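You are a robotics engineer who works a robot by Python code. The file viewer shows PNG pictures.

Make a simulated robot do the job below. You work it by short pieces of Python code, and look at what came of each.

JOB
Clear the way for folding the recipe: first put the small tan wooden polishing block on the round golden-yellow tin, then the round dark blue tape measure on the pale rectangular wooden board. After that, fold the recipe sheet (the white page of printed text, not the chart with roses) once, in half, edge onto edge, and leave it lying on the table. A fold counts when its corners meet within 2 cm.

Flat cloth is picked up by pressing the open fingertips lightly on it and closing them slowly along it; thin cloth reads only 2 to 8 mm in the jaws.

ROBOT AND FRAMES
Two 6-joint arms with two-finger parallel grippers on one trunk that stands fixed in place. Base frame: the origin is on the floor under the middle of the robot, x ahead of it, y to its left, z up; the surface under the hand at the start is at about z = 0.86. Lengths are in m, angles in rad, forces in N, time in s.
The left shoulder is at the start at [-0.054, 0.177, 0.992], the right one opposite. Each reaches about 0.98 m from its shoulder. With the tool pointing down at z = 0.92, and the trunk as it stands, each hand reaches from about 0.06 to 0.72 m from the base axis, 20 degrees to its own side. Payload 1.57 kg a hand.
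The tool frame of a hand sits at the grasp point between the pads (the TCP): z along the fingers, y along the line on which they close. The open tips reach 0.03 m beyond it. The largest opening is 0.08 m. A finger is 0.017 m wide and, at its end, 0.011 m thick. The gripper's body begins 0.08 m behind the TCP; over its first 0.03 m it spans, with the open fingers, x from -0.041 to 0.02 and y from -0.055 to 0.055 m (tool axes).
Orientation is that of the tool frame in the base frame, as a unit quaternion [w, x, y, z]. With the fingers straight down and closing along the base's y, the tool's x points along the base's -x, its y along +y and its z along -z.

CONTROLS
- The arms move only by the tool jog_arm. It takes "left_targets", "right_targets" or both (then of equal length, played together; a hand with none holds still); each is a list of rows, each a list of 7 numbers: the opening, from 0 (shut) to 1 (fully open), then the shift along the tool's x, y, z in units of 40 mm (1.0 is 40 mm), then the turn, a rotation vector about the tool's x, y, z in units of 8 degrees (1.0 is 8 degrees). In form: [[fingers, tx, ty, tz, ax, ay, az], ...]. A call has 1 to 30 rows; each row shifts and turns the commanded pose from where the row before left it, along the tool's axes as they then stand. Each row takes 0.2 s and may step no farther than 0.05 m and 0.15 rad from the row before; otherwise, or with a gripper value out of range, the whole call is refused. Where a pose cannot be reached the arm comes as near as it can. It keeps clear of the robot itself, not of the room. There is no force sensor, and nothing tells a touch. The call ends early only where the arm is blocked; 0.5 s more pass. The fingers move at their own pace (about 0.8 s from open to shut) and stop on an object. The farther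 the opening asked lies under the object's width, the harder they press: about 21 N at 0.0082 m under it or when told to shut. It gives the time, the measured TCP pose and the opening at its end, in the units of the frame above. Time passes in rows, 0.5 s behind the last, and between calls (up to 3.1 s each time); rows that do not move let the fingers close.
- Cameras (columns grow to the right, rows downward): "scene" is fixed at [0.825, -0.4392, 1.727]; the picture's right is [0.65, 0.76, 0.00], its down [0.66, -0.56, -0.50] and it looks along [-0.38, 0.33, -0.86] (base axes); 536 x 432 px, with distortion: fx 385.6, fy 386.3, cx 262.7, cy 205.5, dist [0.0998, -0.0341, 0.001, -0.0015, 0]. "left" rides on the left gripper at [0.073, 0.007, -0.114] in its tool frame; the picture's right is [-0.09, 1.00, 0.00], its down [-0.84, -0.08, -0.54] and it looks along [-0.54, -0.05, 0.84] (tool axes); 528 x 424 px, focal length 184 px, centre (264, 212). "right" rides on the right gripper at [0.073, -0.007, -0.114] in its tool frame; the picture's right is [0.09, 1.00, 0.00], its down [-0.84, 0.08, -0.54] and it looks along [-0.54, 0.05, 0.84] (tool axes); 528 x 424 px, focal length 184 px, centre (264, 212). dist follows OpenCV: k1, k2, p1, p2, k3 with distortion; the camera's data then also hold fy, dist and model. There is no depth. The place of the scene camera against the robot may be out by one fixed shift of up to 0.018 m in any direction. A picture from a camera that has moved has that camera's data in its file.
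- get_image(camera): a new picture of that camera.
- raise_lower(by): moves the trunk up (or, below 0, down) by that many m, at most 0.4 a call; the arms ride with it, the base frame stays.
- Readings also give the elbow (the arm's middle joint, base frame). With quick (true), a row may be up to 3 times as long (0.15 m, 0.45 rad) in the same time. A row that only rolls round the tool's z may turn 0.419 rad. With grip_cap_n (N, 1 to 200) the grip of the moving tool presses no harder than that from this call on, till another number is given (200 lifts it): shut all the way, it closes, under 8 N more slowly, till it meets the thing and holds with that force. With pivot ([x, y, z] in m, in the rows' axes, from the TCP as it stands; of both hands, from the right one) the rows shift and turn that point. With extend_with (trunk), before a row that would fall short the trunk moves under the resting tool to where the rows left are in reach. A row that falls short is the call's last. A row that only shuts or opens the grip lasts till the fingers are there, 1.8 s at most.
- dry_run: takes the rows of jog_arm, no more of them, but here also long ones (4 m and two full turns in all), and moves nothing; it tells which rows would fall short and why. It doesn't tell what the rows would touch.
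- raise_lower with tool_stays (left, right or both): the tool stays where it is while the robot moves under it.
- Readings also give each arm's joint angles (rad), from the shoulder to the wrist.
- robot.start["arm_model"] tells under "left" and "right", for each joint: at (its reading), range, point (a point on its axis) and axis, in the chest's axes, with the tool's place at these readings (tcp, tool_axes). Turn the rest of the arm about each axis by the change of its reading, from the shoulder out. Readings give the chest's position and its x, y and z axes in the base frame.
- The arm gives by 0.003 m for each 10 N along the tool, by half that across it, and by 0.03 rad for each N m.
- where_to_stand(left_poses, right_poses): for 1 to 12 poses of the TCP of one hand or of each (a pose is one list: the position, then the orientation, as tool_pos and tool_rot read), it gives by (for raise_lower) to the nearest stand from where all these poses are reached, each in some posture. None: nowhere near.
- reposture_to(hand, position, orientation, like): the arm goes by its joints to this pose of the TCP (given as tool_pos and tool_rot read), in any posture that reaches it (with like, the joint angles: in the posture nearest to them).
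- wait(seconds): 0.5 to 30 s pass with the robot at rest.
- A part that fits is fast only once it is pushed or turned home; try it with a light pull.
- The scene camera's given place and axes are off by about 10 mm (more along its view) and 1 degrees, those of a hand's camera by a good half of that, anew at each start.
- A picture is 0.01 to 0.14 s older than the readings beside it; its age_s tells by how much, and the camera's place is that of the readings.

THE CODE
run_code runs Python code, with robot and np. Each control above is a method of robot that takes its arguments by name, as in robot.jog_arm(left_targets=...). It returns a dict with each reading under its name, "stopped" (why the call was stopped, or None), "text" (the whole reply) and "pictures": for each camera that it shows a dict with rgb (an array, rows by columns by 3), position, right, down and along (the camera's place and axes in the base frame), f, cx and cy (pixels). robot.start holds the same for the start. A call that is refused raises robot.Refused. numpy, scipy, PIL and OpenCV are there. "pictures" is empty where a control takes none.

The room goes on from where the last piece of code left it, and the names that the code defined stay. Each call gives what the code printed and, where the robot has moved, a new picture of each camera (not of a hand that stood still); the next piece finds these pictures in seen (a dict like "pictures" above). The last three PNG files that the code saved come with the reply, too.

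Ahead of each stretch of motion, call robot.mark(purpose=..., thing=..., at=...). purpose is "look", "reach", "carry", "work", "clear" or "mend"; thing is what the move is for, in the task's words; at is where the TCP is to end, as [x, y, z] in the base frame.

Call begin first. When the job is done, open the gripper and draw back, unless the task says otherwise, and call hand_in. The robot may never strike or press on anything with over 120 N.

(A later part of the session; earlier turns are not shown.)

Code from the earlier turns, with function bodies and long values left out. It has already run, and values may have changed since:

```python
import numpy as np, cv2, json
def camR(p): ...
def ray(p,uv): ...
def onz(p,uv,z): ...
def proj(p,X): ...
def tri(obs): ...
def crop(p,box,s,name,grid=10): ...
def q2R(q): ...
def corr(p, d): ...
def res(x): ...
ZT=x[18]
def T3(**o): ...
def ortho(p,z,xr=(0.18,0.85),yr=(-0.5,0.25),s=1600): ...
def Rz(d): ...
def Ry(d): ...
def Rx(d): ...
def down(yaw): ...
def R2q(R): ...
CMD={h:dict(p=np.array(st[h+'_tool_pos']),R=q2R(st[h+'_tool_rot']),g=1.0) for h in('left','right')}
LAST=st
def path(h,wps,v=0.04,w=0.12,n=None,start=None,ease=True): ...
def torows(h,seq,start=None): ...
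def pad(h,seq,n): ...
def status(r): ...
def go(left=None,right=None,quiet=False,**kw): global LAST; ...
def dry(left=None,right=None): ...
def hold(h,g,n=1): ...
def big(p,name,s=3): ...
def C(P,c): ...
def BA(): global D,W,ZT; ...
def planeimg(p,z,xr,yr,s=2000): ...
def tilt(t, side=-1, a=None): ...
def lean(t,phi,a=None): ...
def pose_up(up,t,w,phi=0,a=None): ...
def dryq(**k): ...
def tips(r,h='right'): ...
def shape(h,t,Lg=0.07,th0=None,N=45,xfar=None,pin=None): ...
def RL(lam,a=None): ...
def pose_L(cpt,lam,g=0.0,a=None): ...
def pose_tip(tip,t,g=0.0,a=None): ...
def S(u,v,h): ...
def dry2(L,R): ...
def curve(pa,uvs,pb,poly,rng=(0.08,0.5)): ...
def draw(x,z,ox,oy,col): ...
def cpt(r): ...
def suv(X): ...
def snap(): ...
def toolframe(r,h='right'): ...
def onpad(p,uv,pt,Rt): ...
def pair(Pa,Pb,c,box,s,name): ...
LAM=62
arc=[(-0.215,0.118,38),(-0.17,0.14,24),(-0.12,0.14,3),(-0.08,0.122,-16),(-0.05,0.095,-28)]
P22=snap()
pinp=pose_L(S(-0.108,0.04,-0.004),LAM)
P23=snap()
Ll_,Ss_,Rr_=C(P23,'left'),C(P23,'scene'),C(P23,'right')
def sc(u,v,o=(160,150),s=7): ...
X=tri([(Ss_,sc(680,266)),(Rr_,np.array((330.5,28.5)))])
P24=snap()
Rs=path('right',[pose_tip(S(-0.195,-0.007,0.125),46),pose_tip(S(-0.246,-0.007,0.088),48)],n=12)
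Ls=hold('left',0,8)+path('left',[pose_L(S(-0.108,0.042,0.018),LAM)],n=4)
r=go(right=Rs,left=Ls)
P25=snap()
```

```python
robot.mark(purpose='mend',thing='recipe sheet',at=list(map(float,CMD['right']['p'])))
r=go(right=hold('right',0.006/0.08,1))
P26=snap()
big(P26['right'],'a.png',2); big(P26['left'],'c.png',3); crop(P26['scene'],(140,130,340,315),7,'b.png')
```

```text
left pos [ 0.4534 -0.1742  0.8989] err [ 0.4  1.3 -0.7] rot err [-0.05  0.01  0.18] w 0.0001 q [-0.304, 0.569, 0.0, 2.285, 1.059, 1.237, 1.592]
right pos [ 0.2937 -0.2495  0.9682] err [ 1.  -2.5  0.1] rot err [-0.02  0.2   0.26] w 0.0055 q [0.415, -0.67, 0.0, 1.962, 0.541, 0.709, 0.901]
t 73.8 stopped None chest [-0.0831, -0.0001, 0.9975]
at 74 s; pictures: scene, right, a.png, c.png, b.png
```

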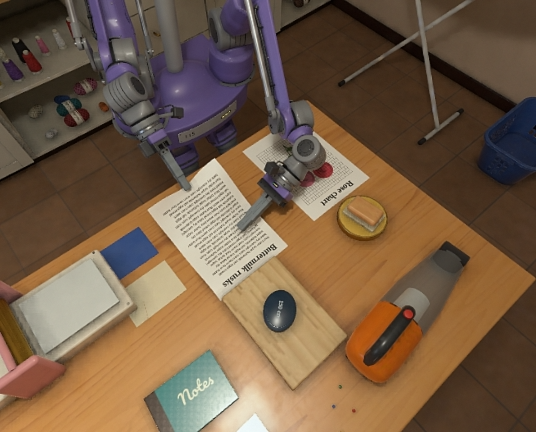

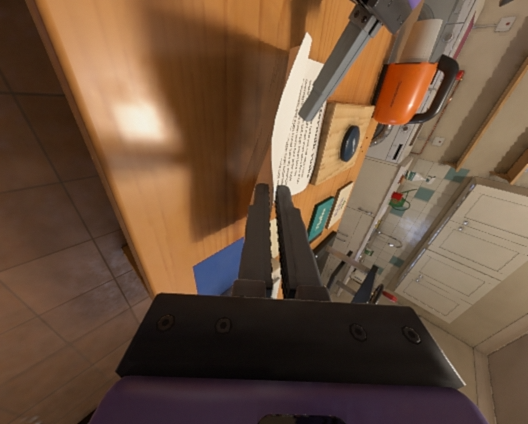

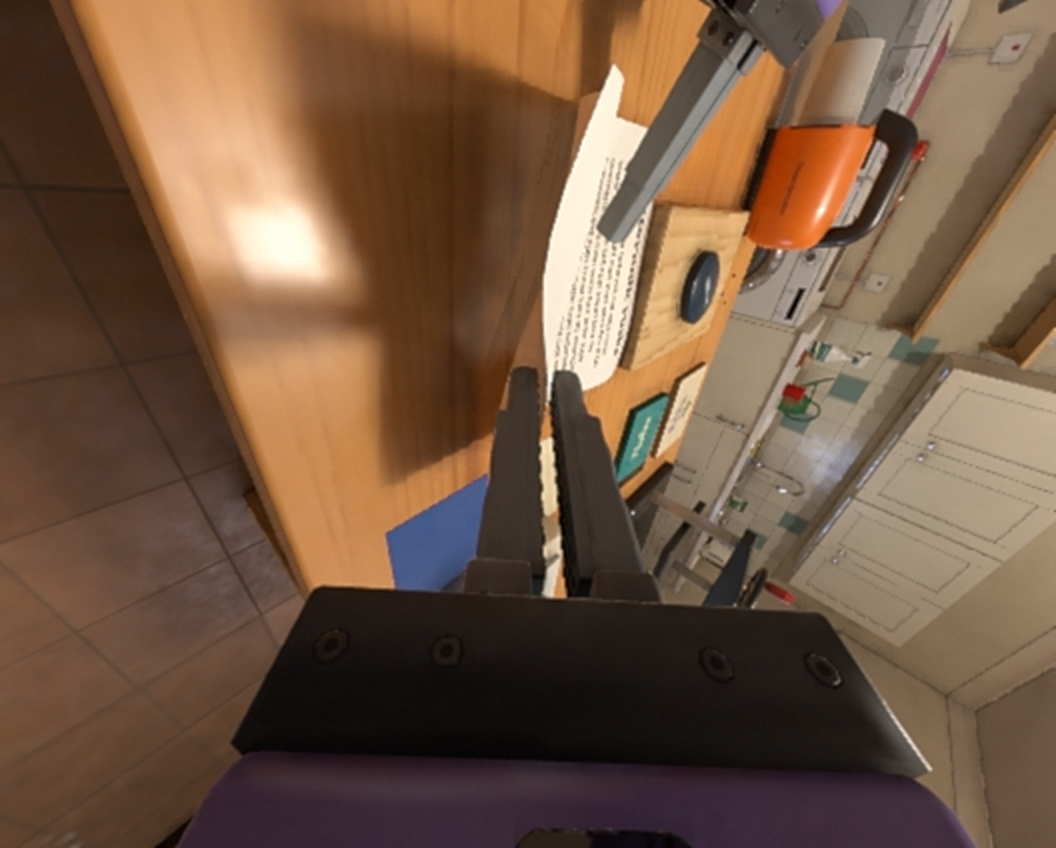

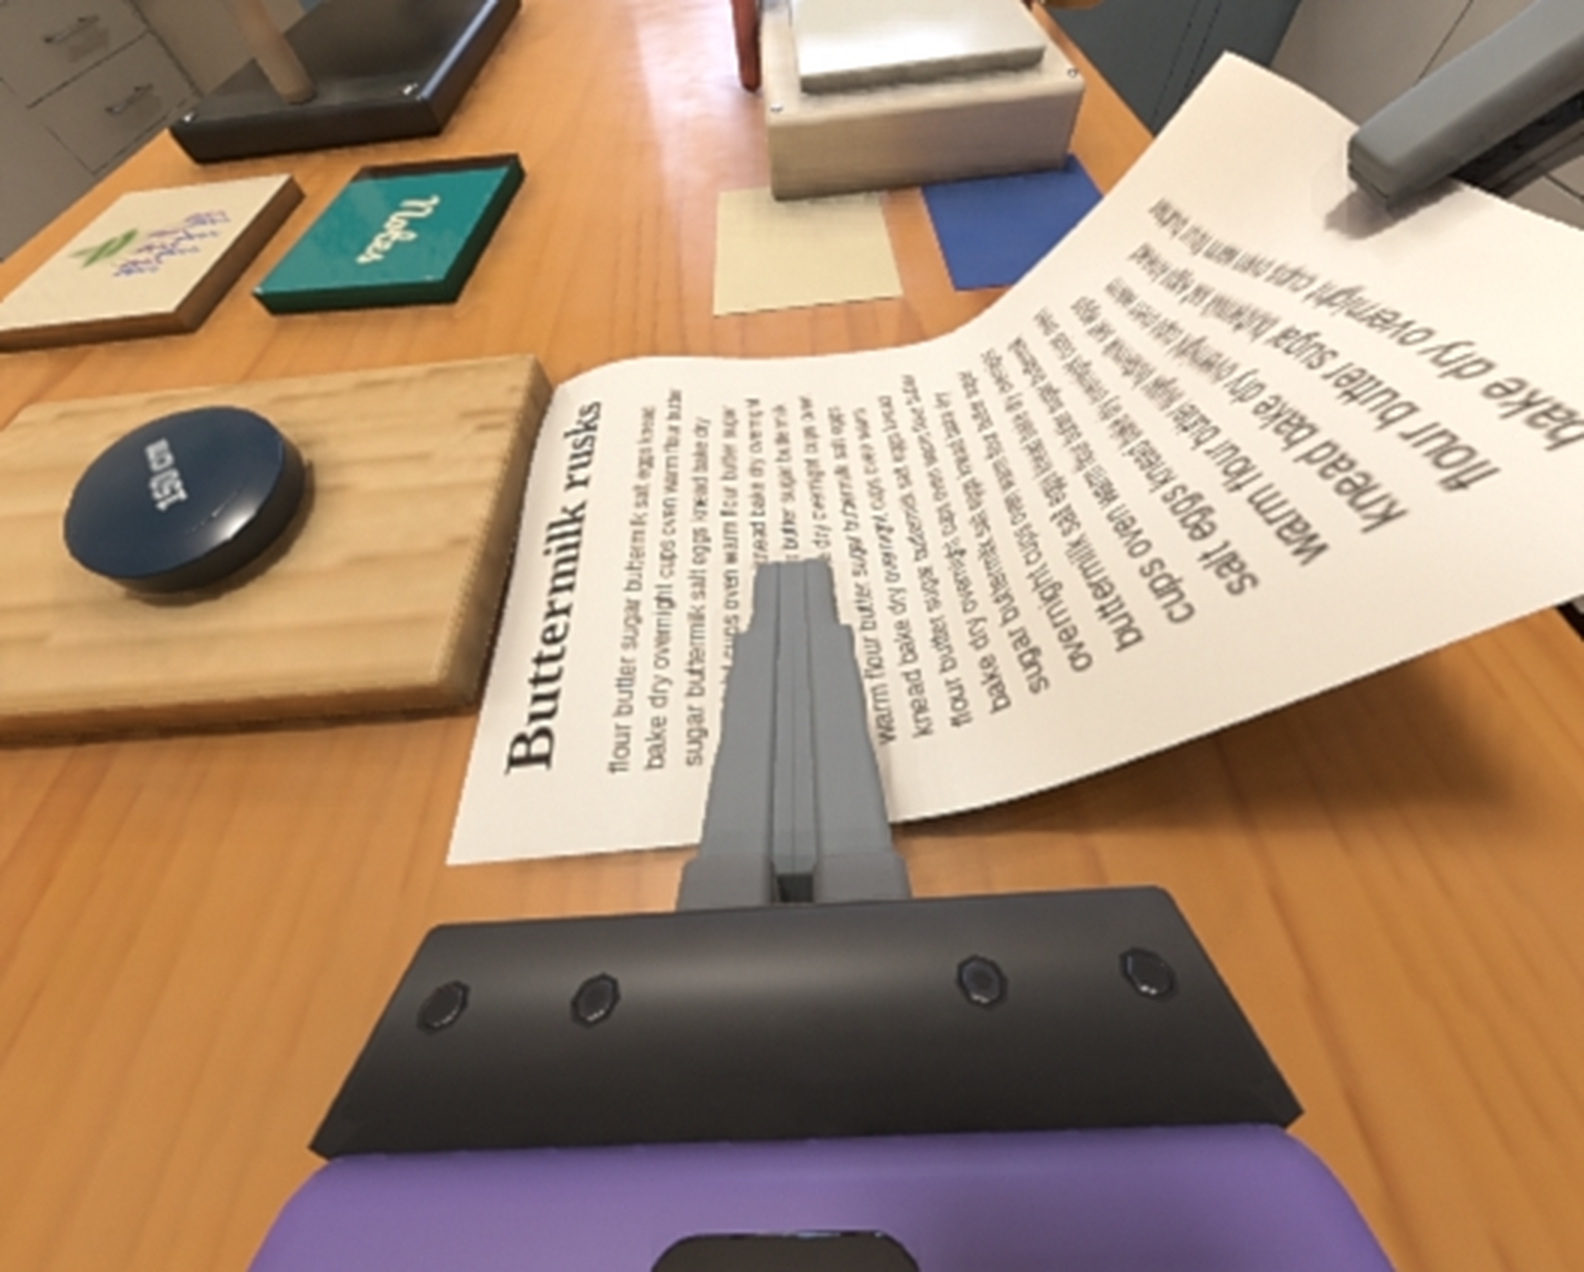

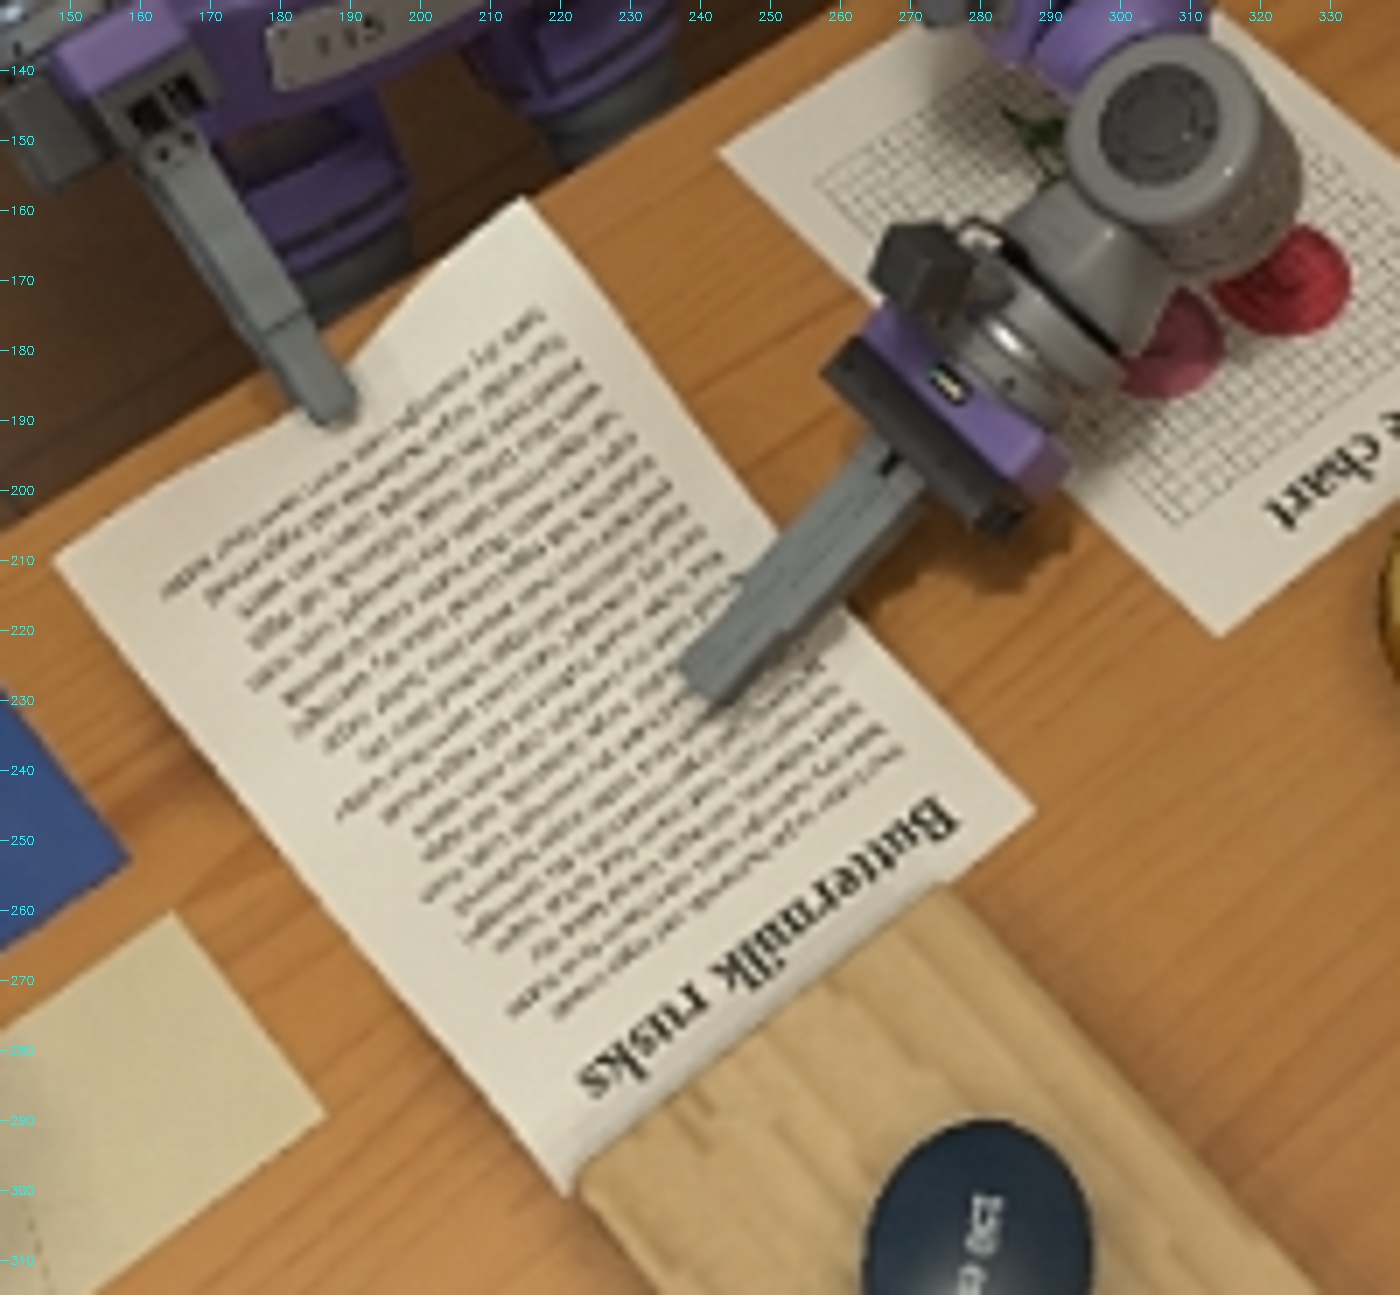

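```python
Ll_,Ss_,Rr_=C(P26,'left'),C(P26,'scene'),C(P26,'right')
def sc(u,v,o=(140,130),s=7): return np.array([u,v])/s+o
print('FL',suv(onz(Ss_,sc(1036,809),ZT)),suv(onz(Ll_,np.array((446,864))/3,ZT)),'FR',suv(onz(Ss_,sc(566,1199),ZT)))
X=tri([(Ss_,sc(55,560)),(Ll_,np.array((1226,50))/3)]); print('NR',suv(X[0]),X[1])
X=tri([(Ss_,sc(522,196)),(Rr_,np.array((613,65))/2)]); print('NL',suv(X[0]),X[1])
pt,Rt=toolframe(LAST); print('tips',suv(tips(LAST)[0]),suv(tips(LAST)[1]))
ne=[sc(*p) for p in[(55,560),(150,492),(230,442),(283,415),(350,358),(400,305),(440,263),(522,196)]]
E=curve(Rr_,[np.array(p)/2 for p in[(612,68),(590,115),(570,165),(553,220),(544,275),(544,325),(547,365)]],Ss_,ne,rng=(0.1,0.25))
for e in E: print('edge L',suv(e[:3]),'tool',(e[:3]-pt)@Rt,round(e[3],2))
E=curve(Ll_,[np.array(p)/3 for p in[(1228,51),(1290,85),(1355,122),(1455,178),(1500,197),(1580,226)]],Ss_,ne,rng=(0.1,0.4))
for e in E: print('edge R',suv(e[:3]),'tool',(e[:3]-pt)@Rt,round(e[3],2))
le=[sc(*p) for p in[(522,196),(620,325),(700,425),(780,525),(860,620),(1036,809)]]
for e in curve(Ll_,[np.array(p)/3 for p in[(600,850),(900,820),(1000,802),(1100,770),(1250,718),(1400,660),(1580,597)]],Ss_,le): print('left',suv(e[:3]),round(e[3],2))
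crop(P26['left'],(420,0,528,110),10,'a.png')
```

```text
FL [-0.0041  0.1081 -0.0003] [-0.0041  0.1075 -0.0003] FR [ 0.0005 -0.1018 -0.0003]
NR [-0.2578 -0.1119  0.0846] [array([0. , 0.1]), array([ 0.4, -0.3])]
NL [-0.2622  0.0886  0.1132] [array([ 0.1, -0.1]), array([-0.5,  1.2])]
tips [-0.2432 -0.0094  0.0901] [-0.2469 -0.0094  0.086 ]
edge L [-0.2622  0.0884  0.1132] tool [0.0979 0.0075 0.0007] 0.13
edge L [-0.2633  0.0801  0.1097] tool [0.0895 0.0041 0.0022] 0.02
edge L [-0.2643  0.0699  0.1061] tool [0.0793 0.0008 0.0039] 0.01
edge L [-0.2647  0.0568  0.1027] tool [ 0.0663 -0.0021  0.0058] 0.08
edge L [-0.2628  0.0413  0.1   ] tool [ 0.0508 -0.0029  0.009 ] 0.03
edge L [-0.2587  0.0243  0.0989] tool [ 0.0337 -0.001   0.0128] 0.03
edge L [-0.254   0.0079  0.0987] tool [0.0174 0.002  0.0163] 0.02
edge R [-0.2583 -0.112   0.0841] tool [-0.1025 -0.0122  0.0225] 0.11
edge R [-0.2599 -0.0769  0.0857] tool [-0.0674 -0.0119  0.0204] 0.06
edge R [-0.2578 -0.0429  0.0885] tool [-0.0334 -0.0083  0.0201] 0.0
edge R [-0.2565 -0.0052  0.0914] tool [ 0.0043 -0.0052  0.0193] 0.05
edge R [-0.2576  0.0059  0.0923] tool [ 0.0154 -0.0052  0.0179] 0.07
edge R [-0.2612  0.0209  0.0935] tool [ 0.0304 -0.0067  0.0145] 0.08
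left [-0.0499  0.107   0.0043] 0.06
left [-0.1295  0.106   0.0157] 0.06
left [-0.152   0.1049  0.0238] 0.1
left [-0.1701  0.1023  0.0374] 0.12
left [-0.1917  0.0987  0.0543] 0.05
left [-0.2073  0.0956  0.0695] 0.07
left [-0.2228  0.0931  0.0822] 0.05
at 74 s; pictures: a.png
```

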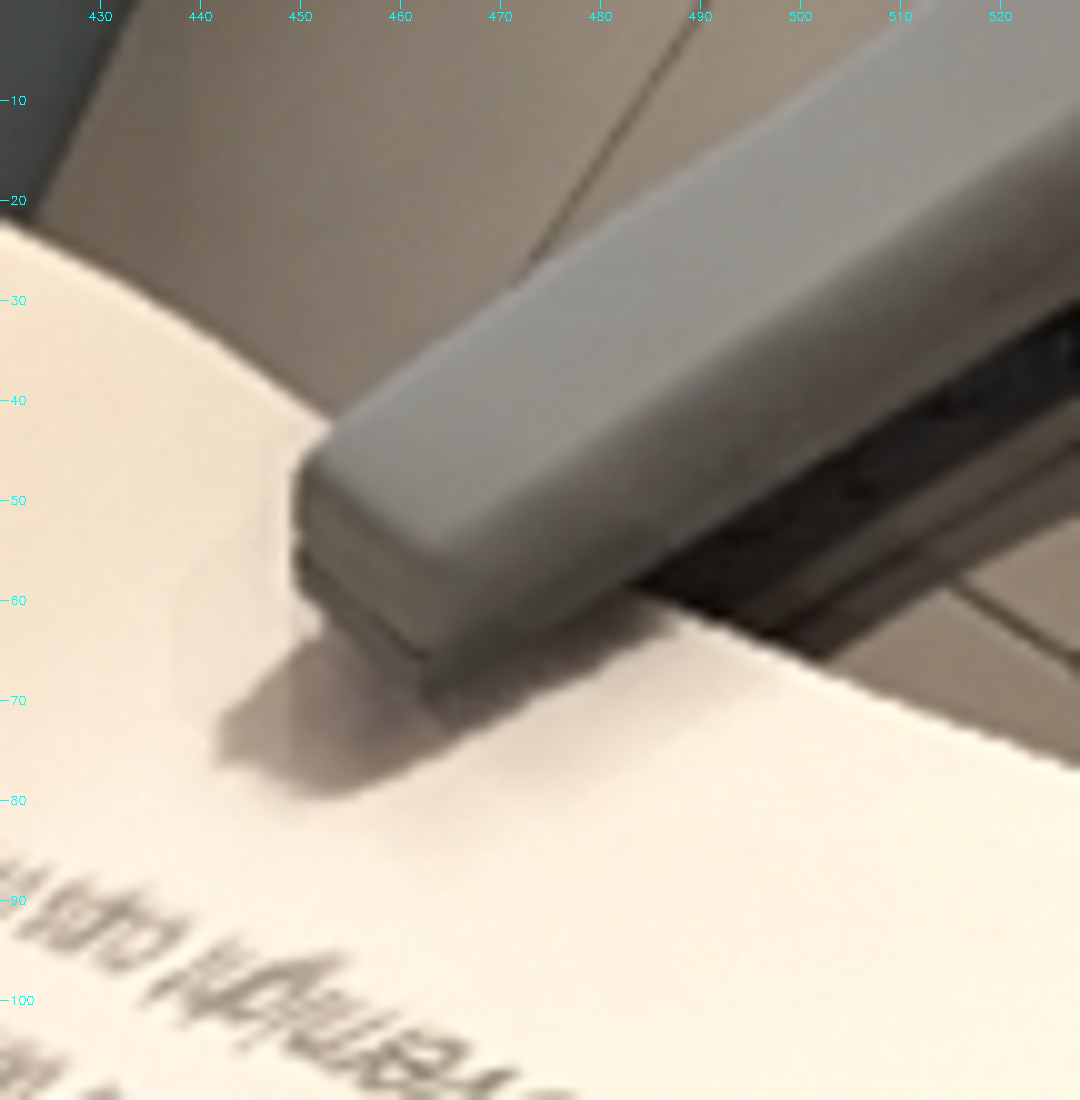

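```python
Rs=path('right',[pose_tip(S(-0.2465,0.004,0.089),48,g=0.006/0.08)],n=4)
robot.mark(purpose='mend',thing='recipe sheet',at=list(map(float,Rs[-1][0])))
r=go(right=Rs); print(suv(tips(r)[0]))
P27=snap()
big(P27['right'],'a.png',2); big(P27['left'],'c.png',3); crop(P27['scene'],(140,130,340,315),7,'b.png')
```

```text
left pos [ 0.4534 -0.1742  0.8989] err [ 0.4  1.3 -0.7] rot err [-0.05  0.01  0.18] w 0.0001 q [-0.304, 0.569, 0.0, 2.285, 1.059, 1.237, 1.592]
right pos [ 0.2935 -0.2374  0.9687] err [ 1.3 -1.4 -0.4] rot err [-0.02  0.2   0.26] w 0.0056 q [0.358, -0.696, 0.0, 1.943, 0.48, 0.682, 0.979]
t 75.2 stopped None chest [-0.0831, -0.0001, 0.9974]
[-0.2434  0.0027  0.0906]
at 75 s; pictures: scene, right, a.png, c.png, b.png
```

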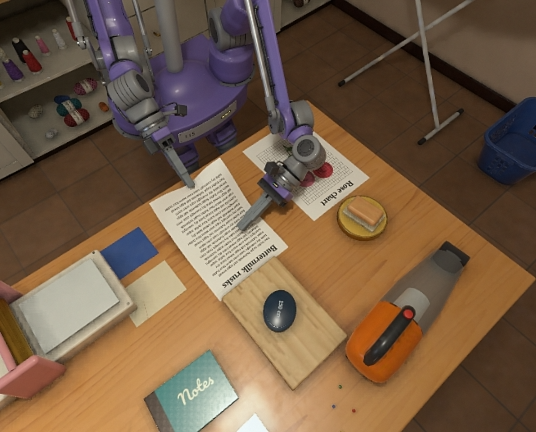

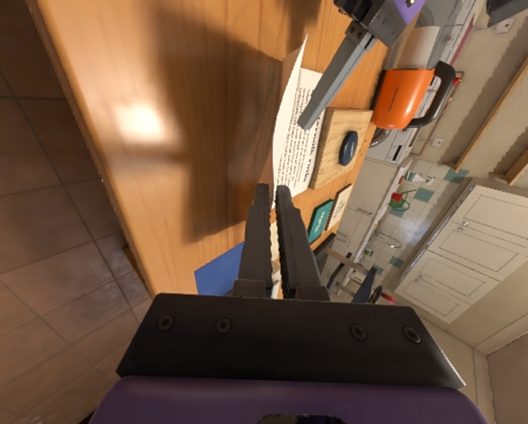

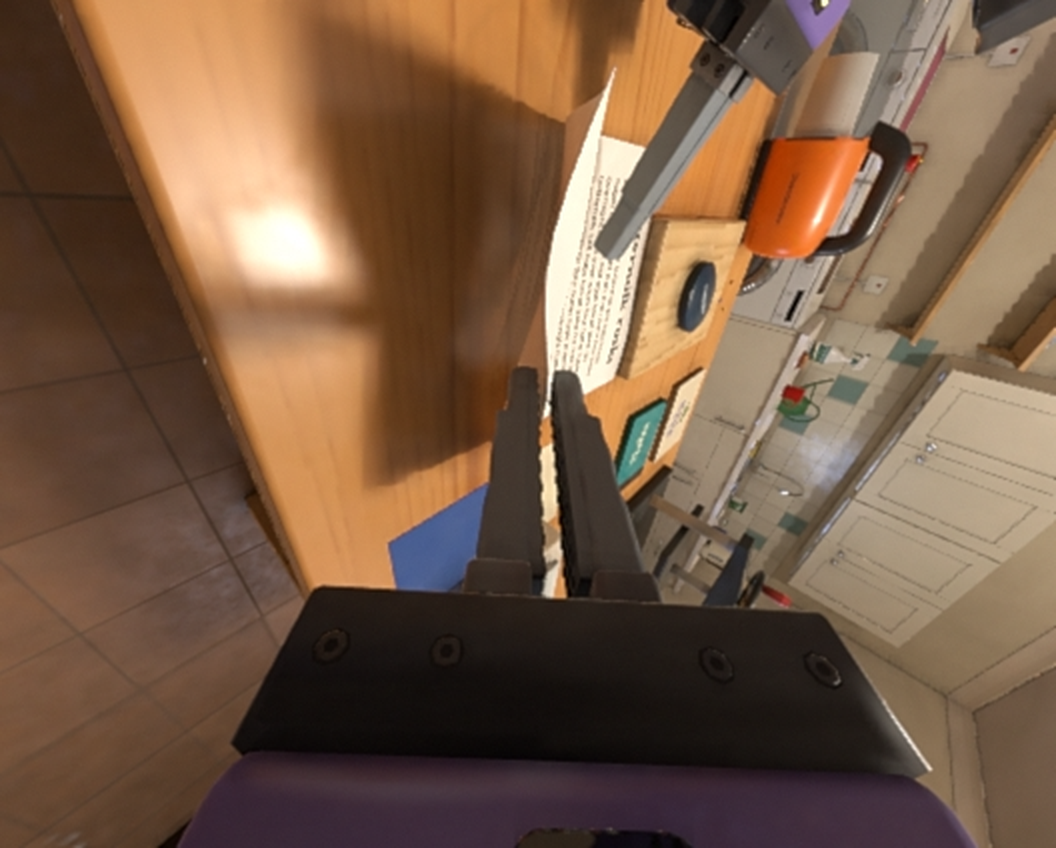

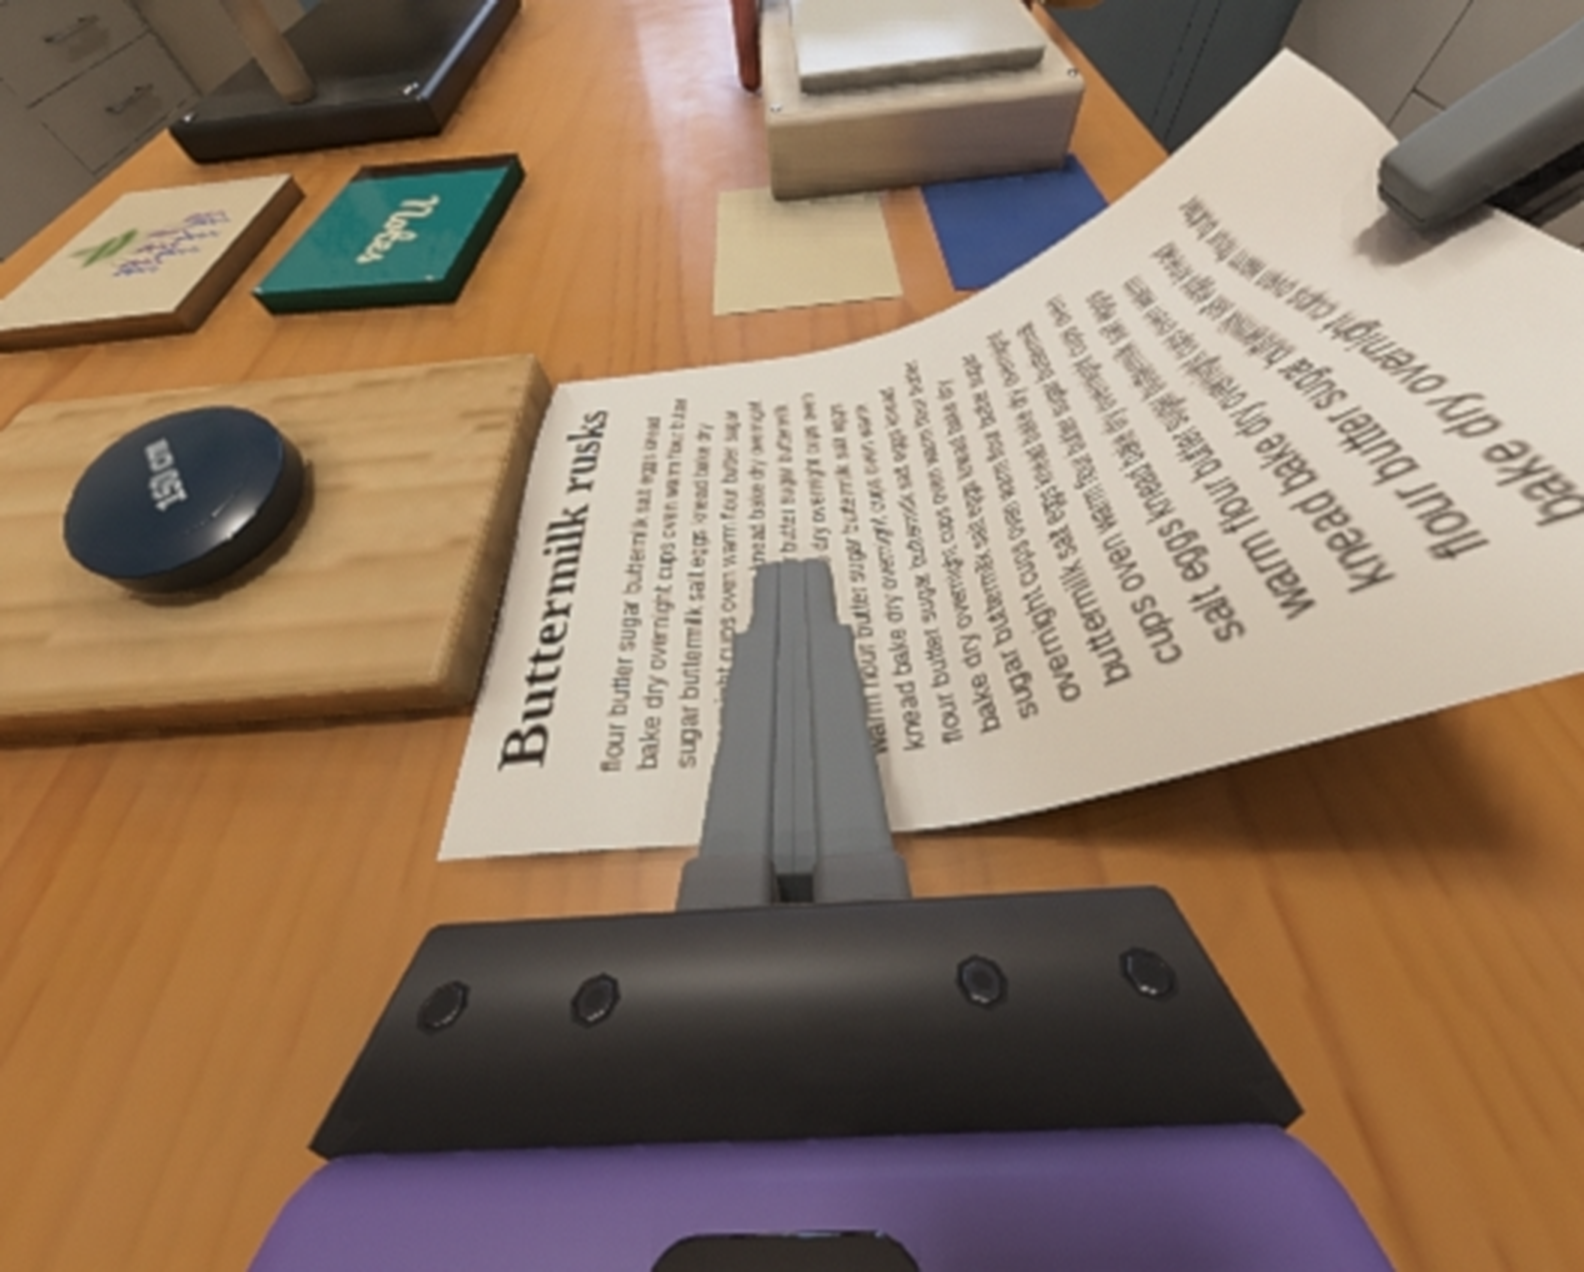

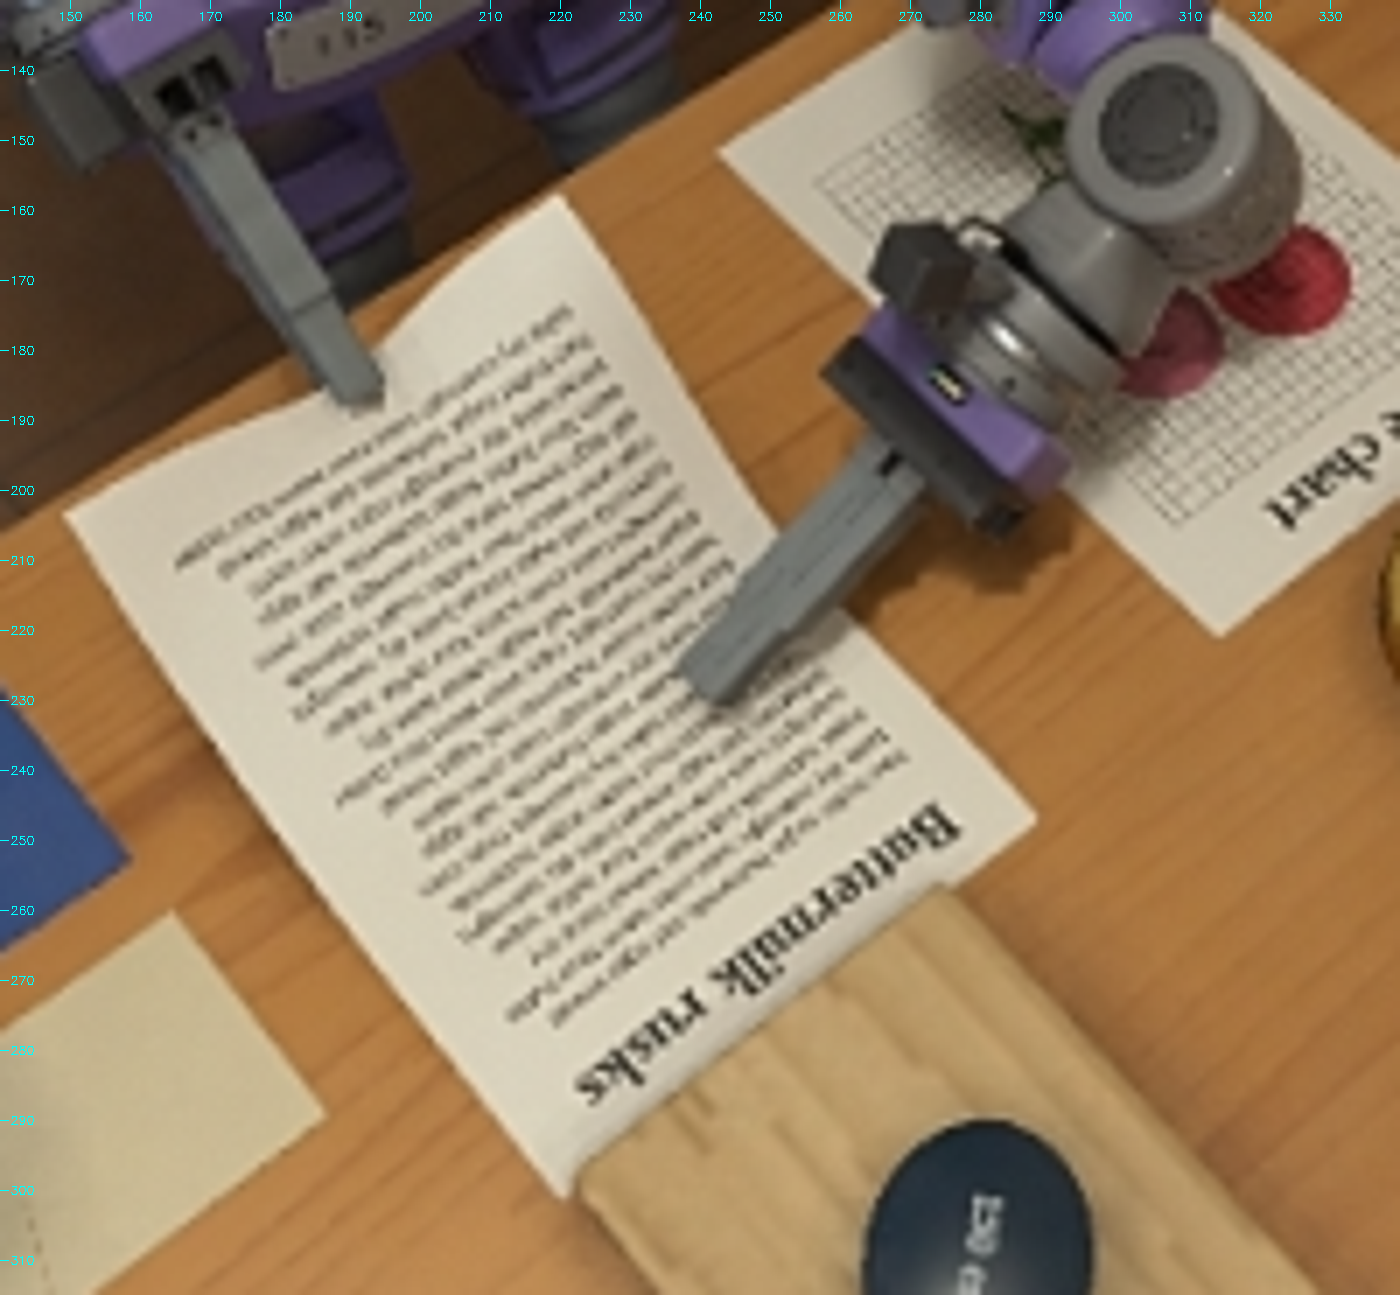

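```python
def avg(c,n=6):
    ps=[robot.get_image(camera=c)['pictures'][c] for i in range(n)]; p=dict(ps[0]); p['rgb']=np.mean([q['rgb'] for q in ps],0).astype('u1'); return p
Ar,Al,As=avg('right',3),avg('left',3),avg('scene',3)
crop(Ar,(235,110,315,230),11,'a.png'); crop(Al,(410,0,528,120),10,'b.png'); crop(As,(160,160,220,215),18,'c.png')
```

```text
at 75 s; pictures: a.png, b.png, c.png
```

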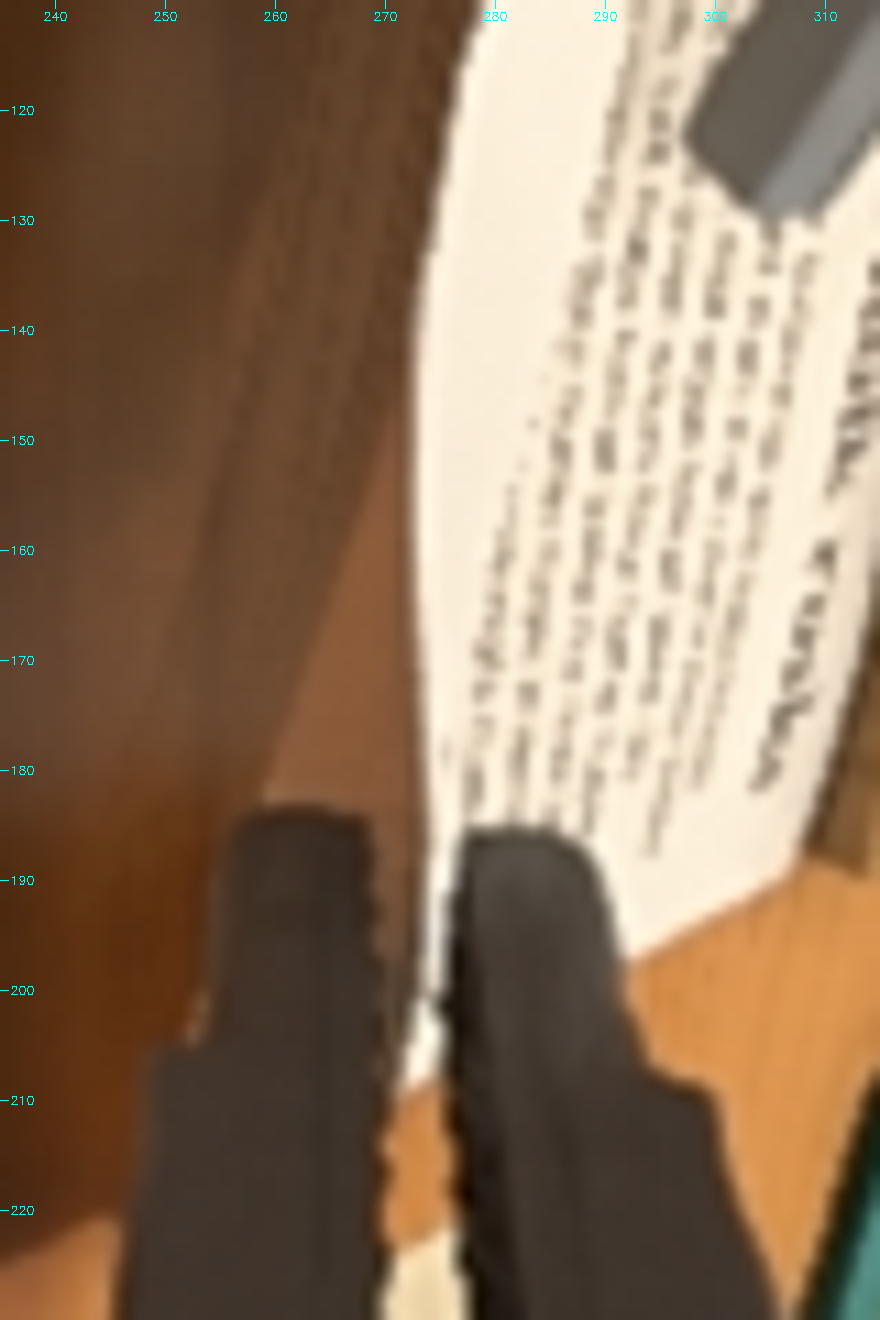

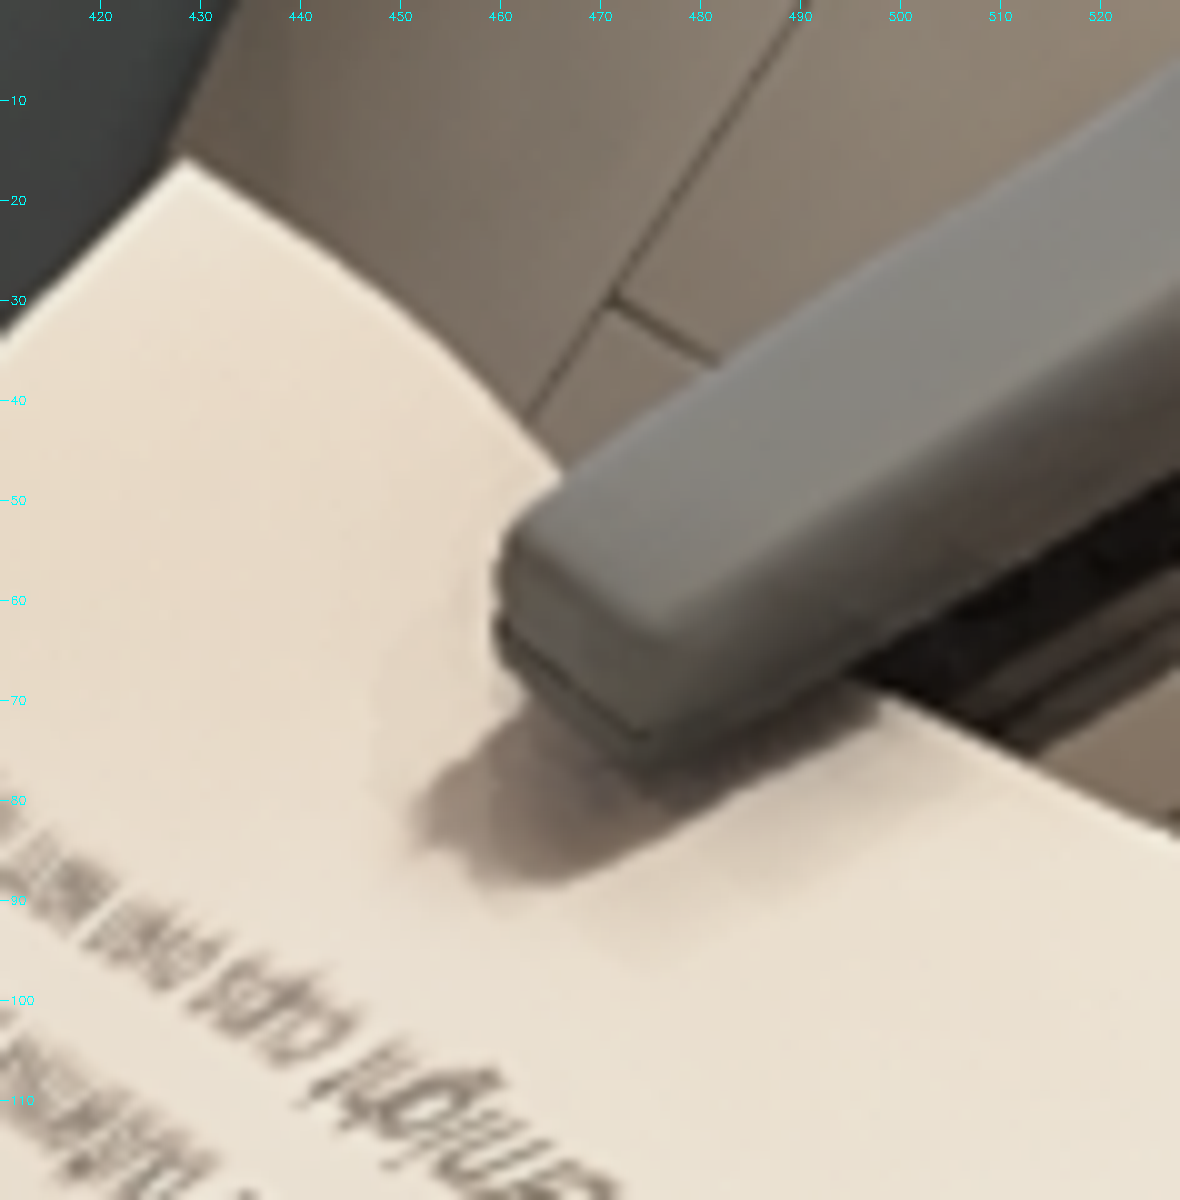

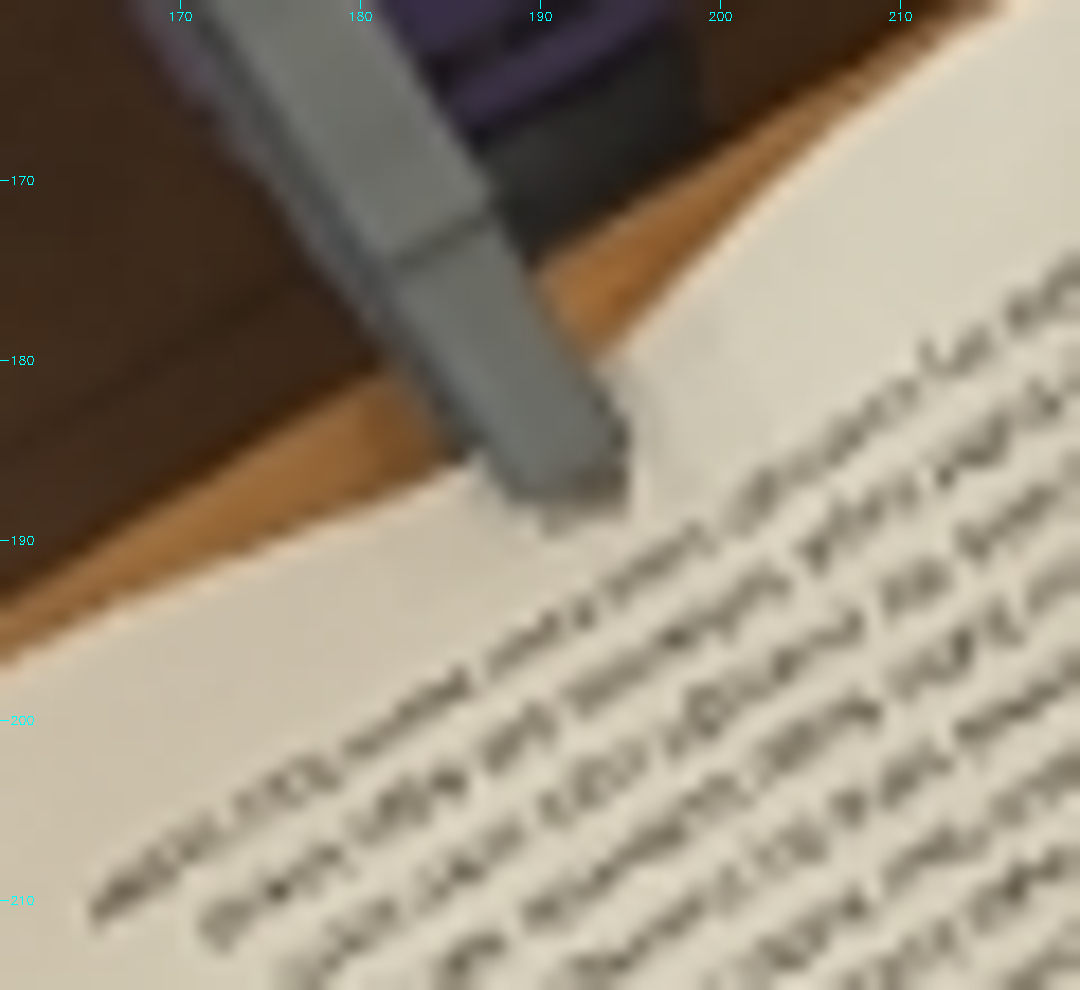

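```python
c=CMD['right']
Rs=[(c['p']+0.002*c['R'][:,1],c['R'],0.010/0.08),(c['p']+0.004*c['R'][:,1],c['R'],0.014/0.08)]
robot.mark(purpose='mend',thing='recipe sheet',at=list(map(float,Rs[-1][0])))
r=go(right=Rs); print(suv(tips(r)[0]),suv(tips(r)[1]))
P28=snap()
big(P28['right'],'a.png',2); big(P28['left'],'c.png',3); crop(P28['scene'],(140,130,340,315),7,'b.png')
```

```text
left pos [ 0.4534 -0.1742  0.8988] err [ 0.4  1.3 -0.8] rot err [-0.05  0.01  0.18] w 0.0001 q [-0.304, 0.569, 0.0, 2.285, 1.059, 1.237, 1.592]
right pos [ 0.2958 -0.2384  0.9718] err [ 0.9 -2.4 -0.2] rot err [-0.1   0.12  0.22] w 0.0145 q [0.353, -0.689, 0.0, 1.936, 0.475, 0.679, 0.986]
t 75.8 stopped None chest [-0.0831, -0.0001, 0.9975]
[-0.2381  0.0017  0.0971] [-0.2478  0.0016  0.0863]
at 76 s; pictures: scene, right, a.png, c.png, b.png
```

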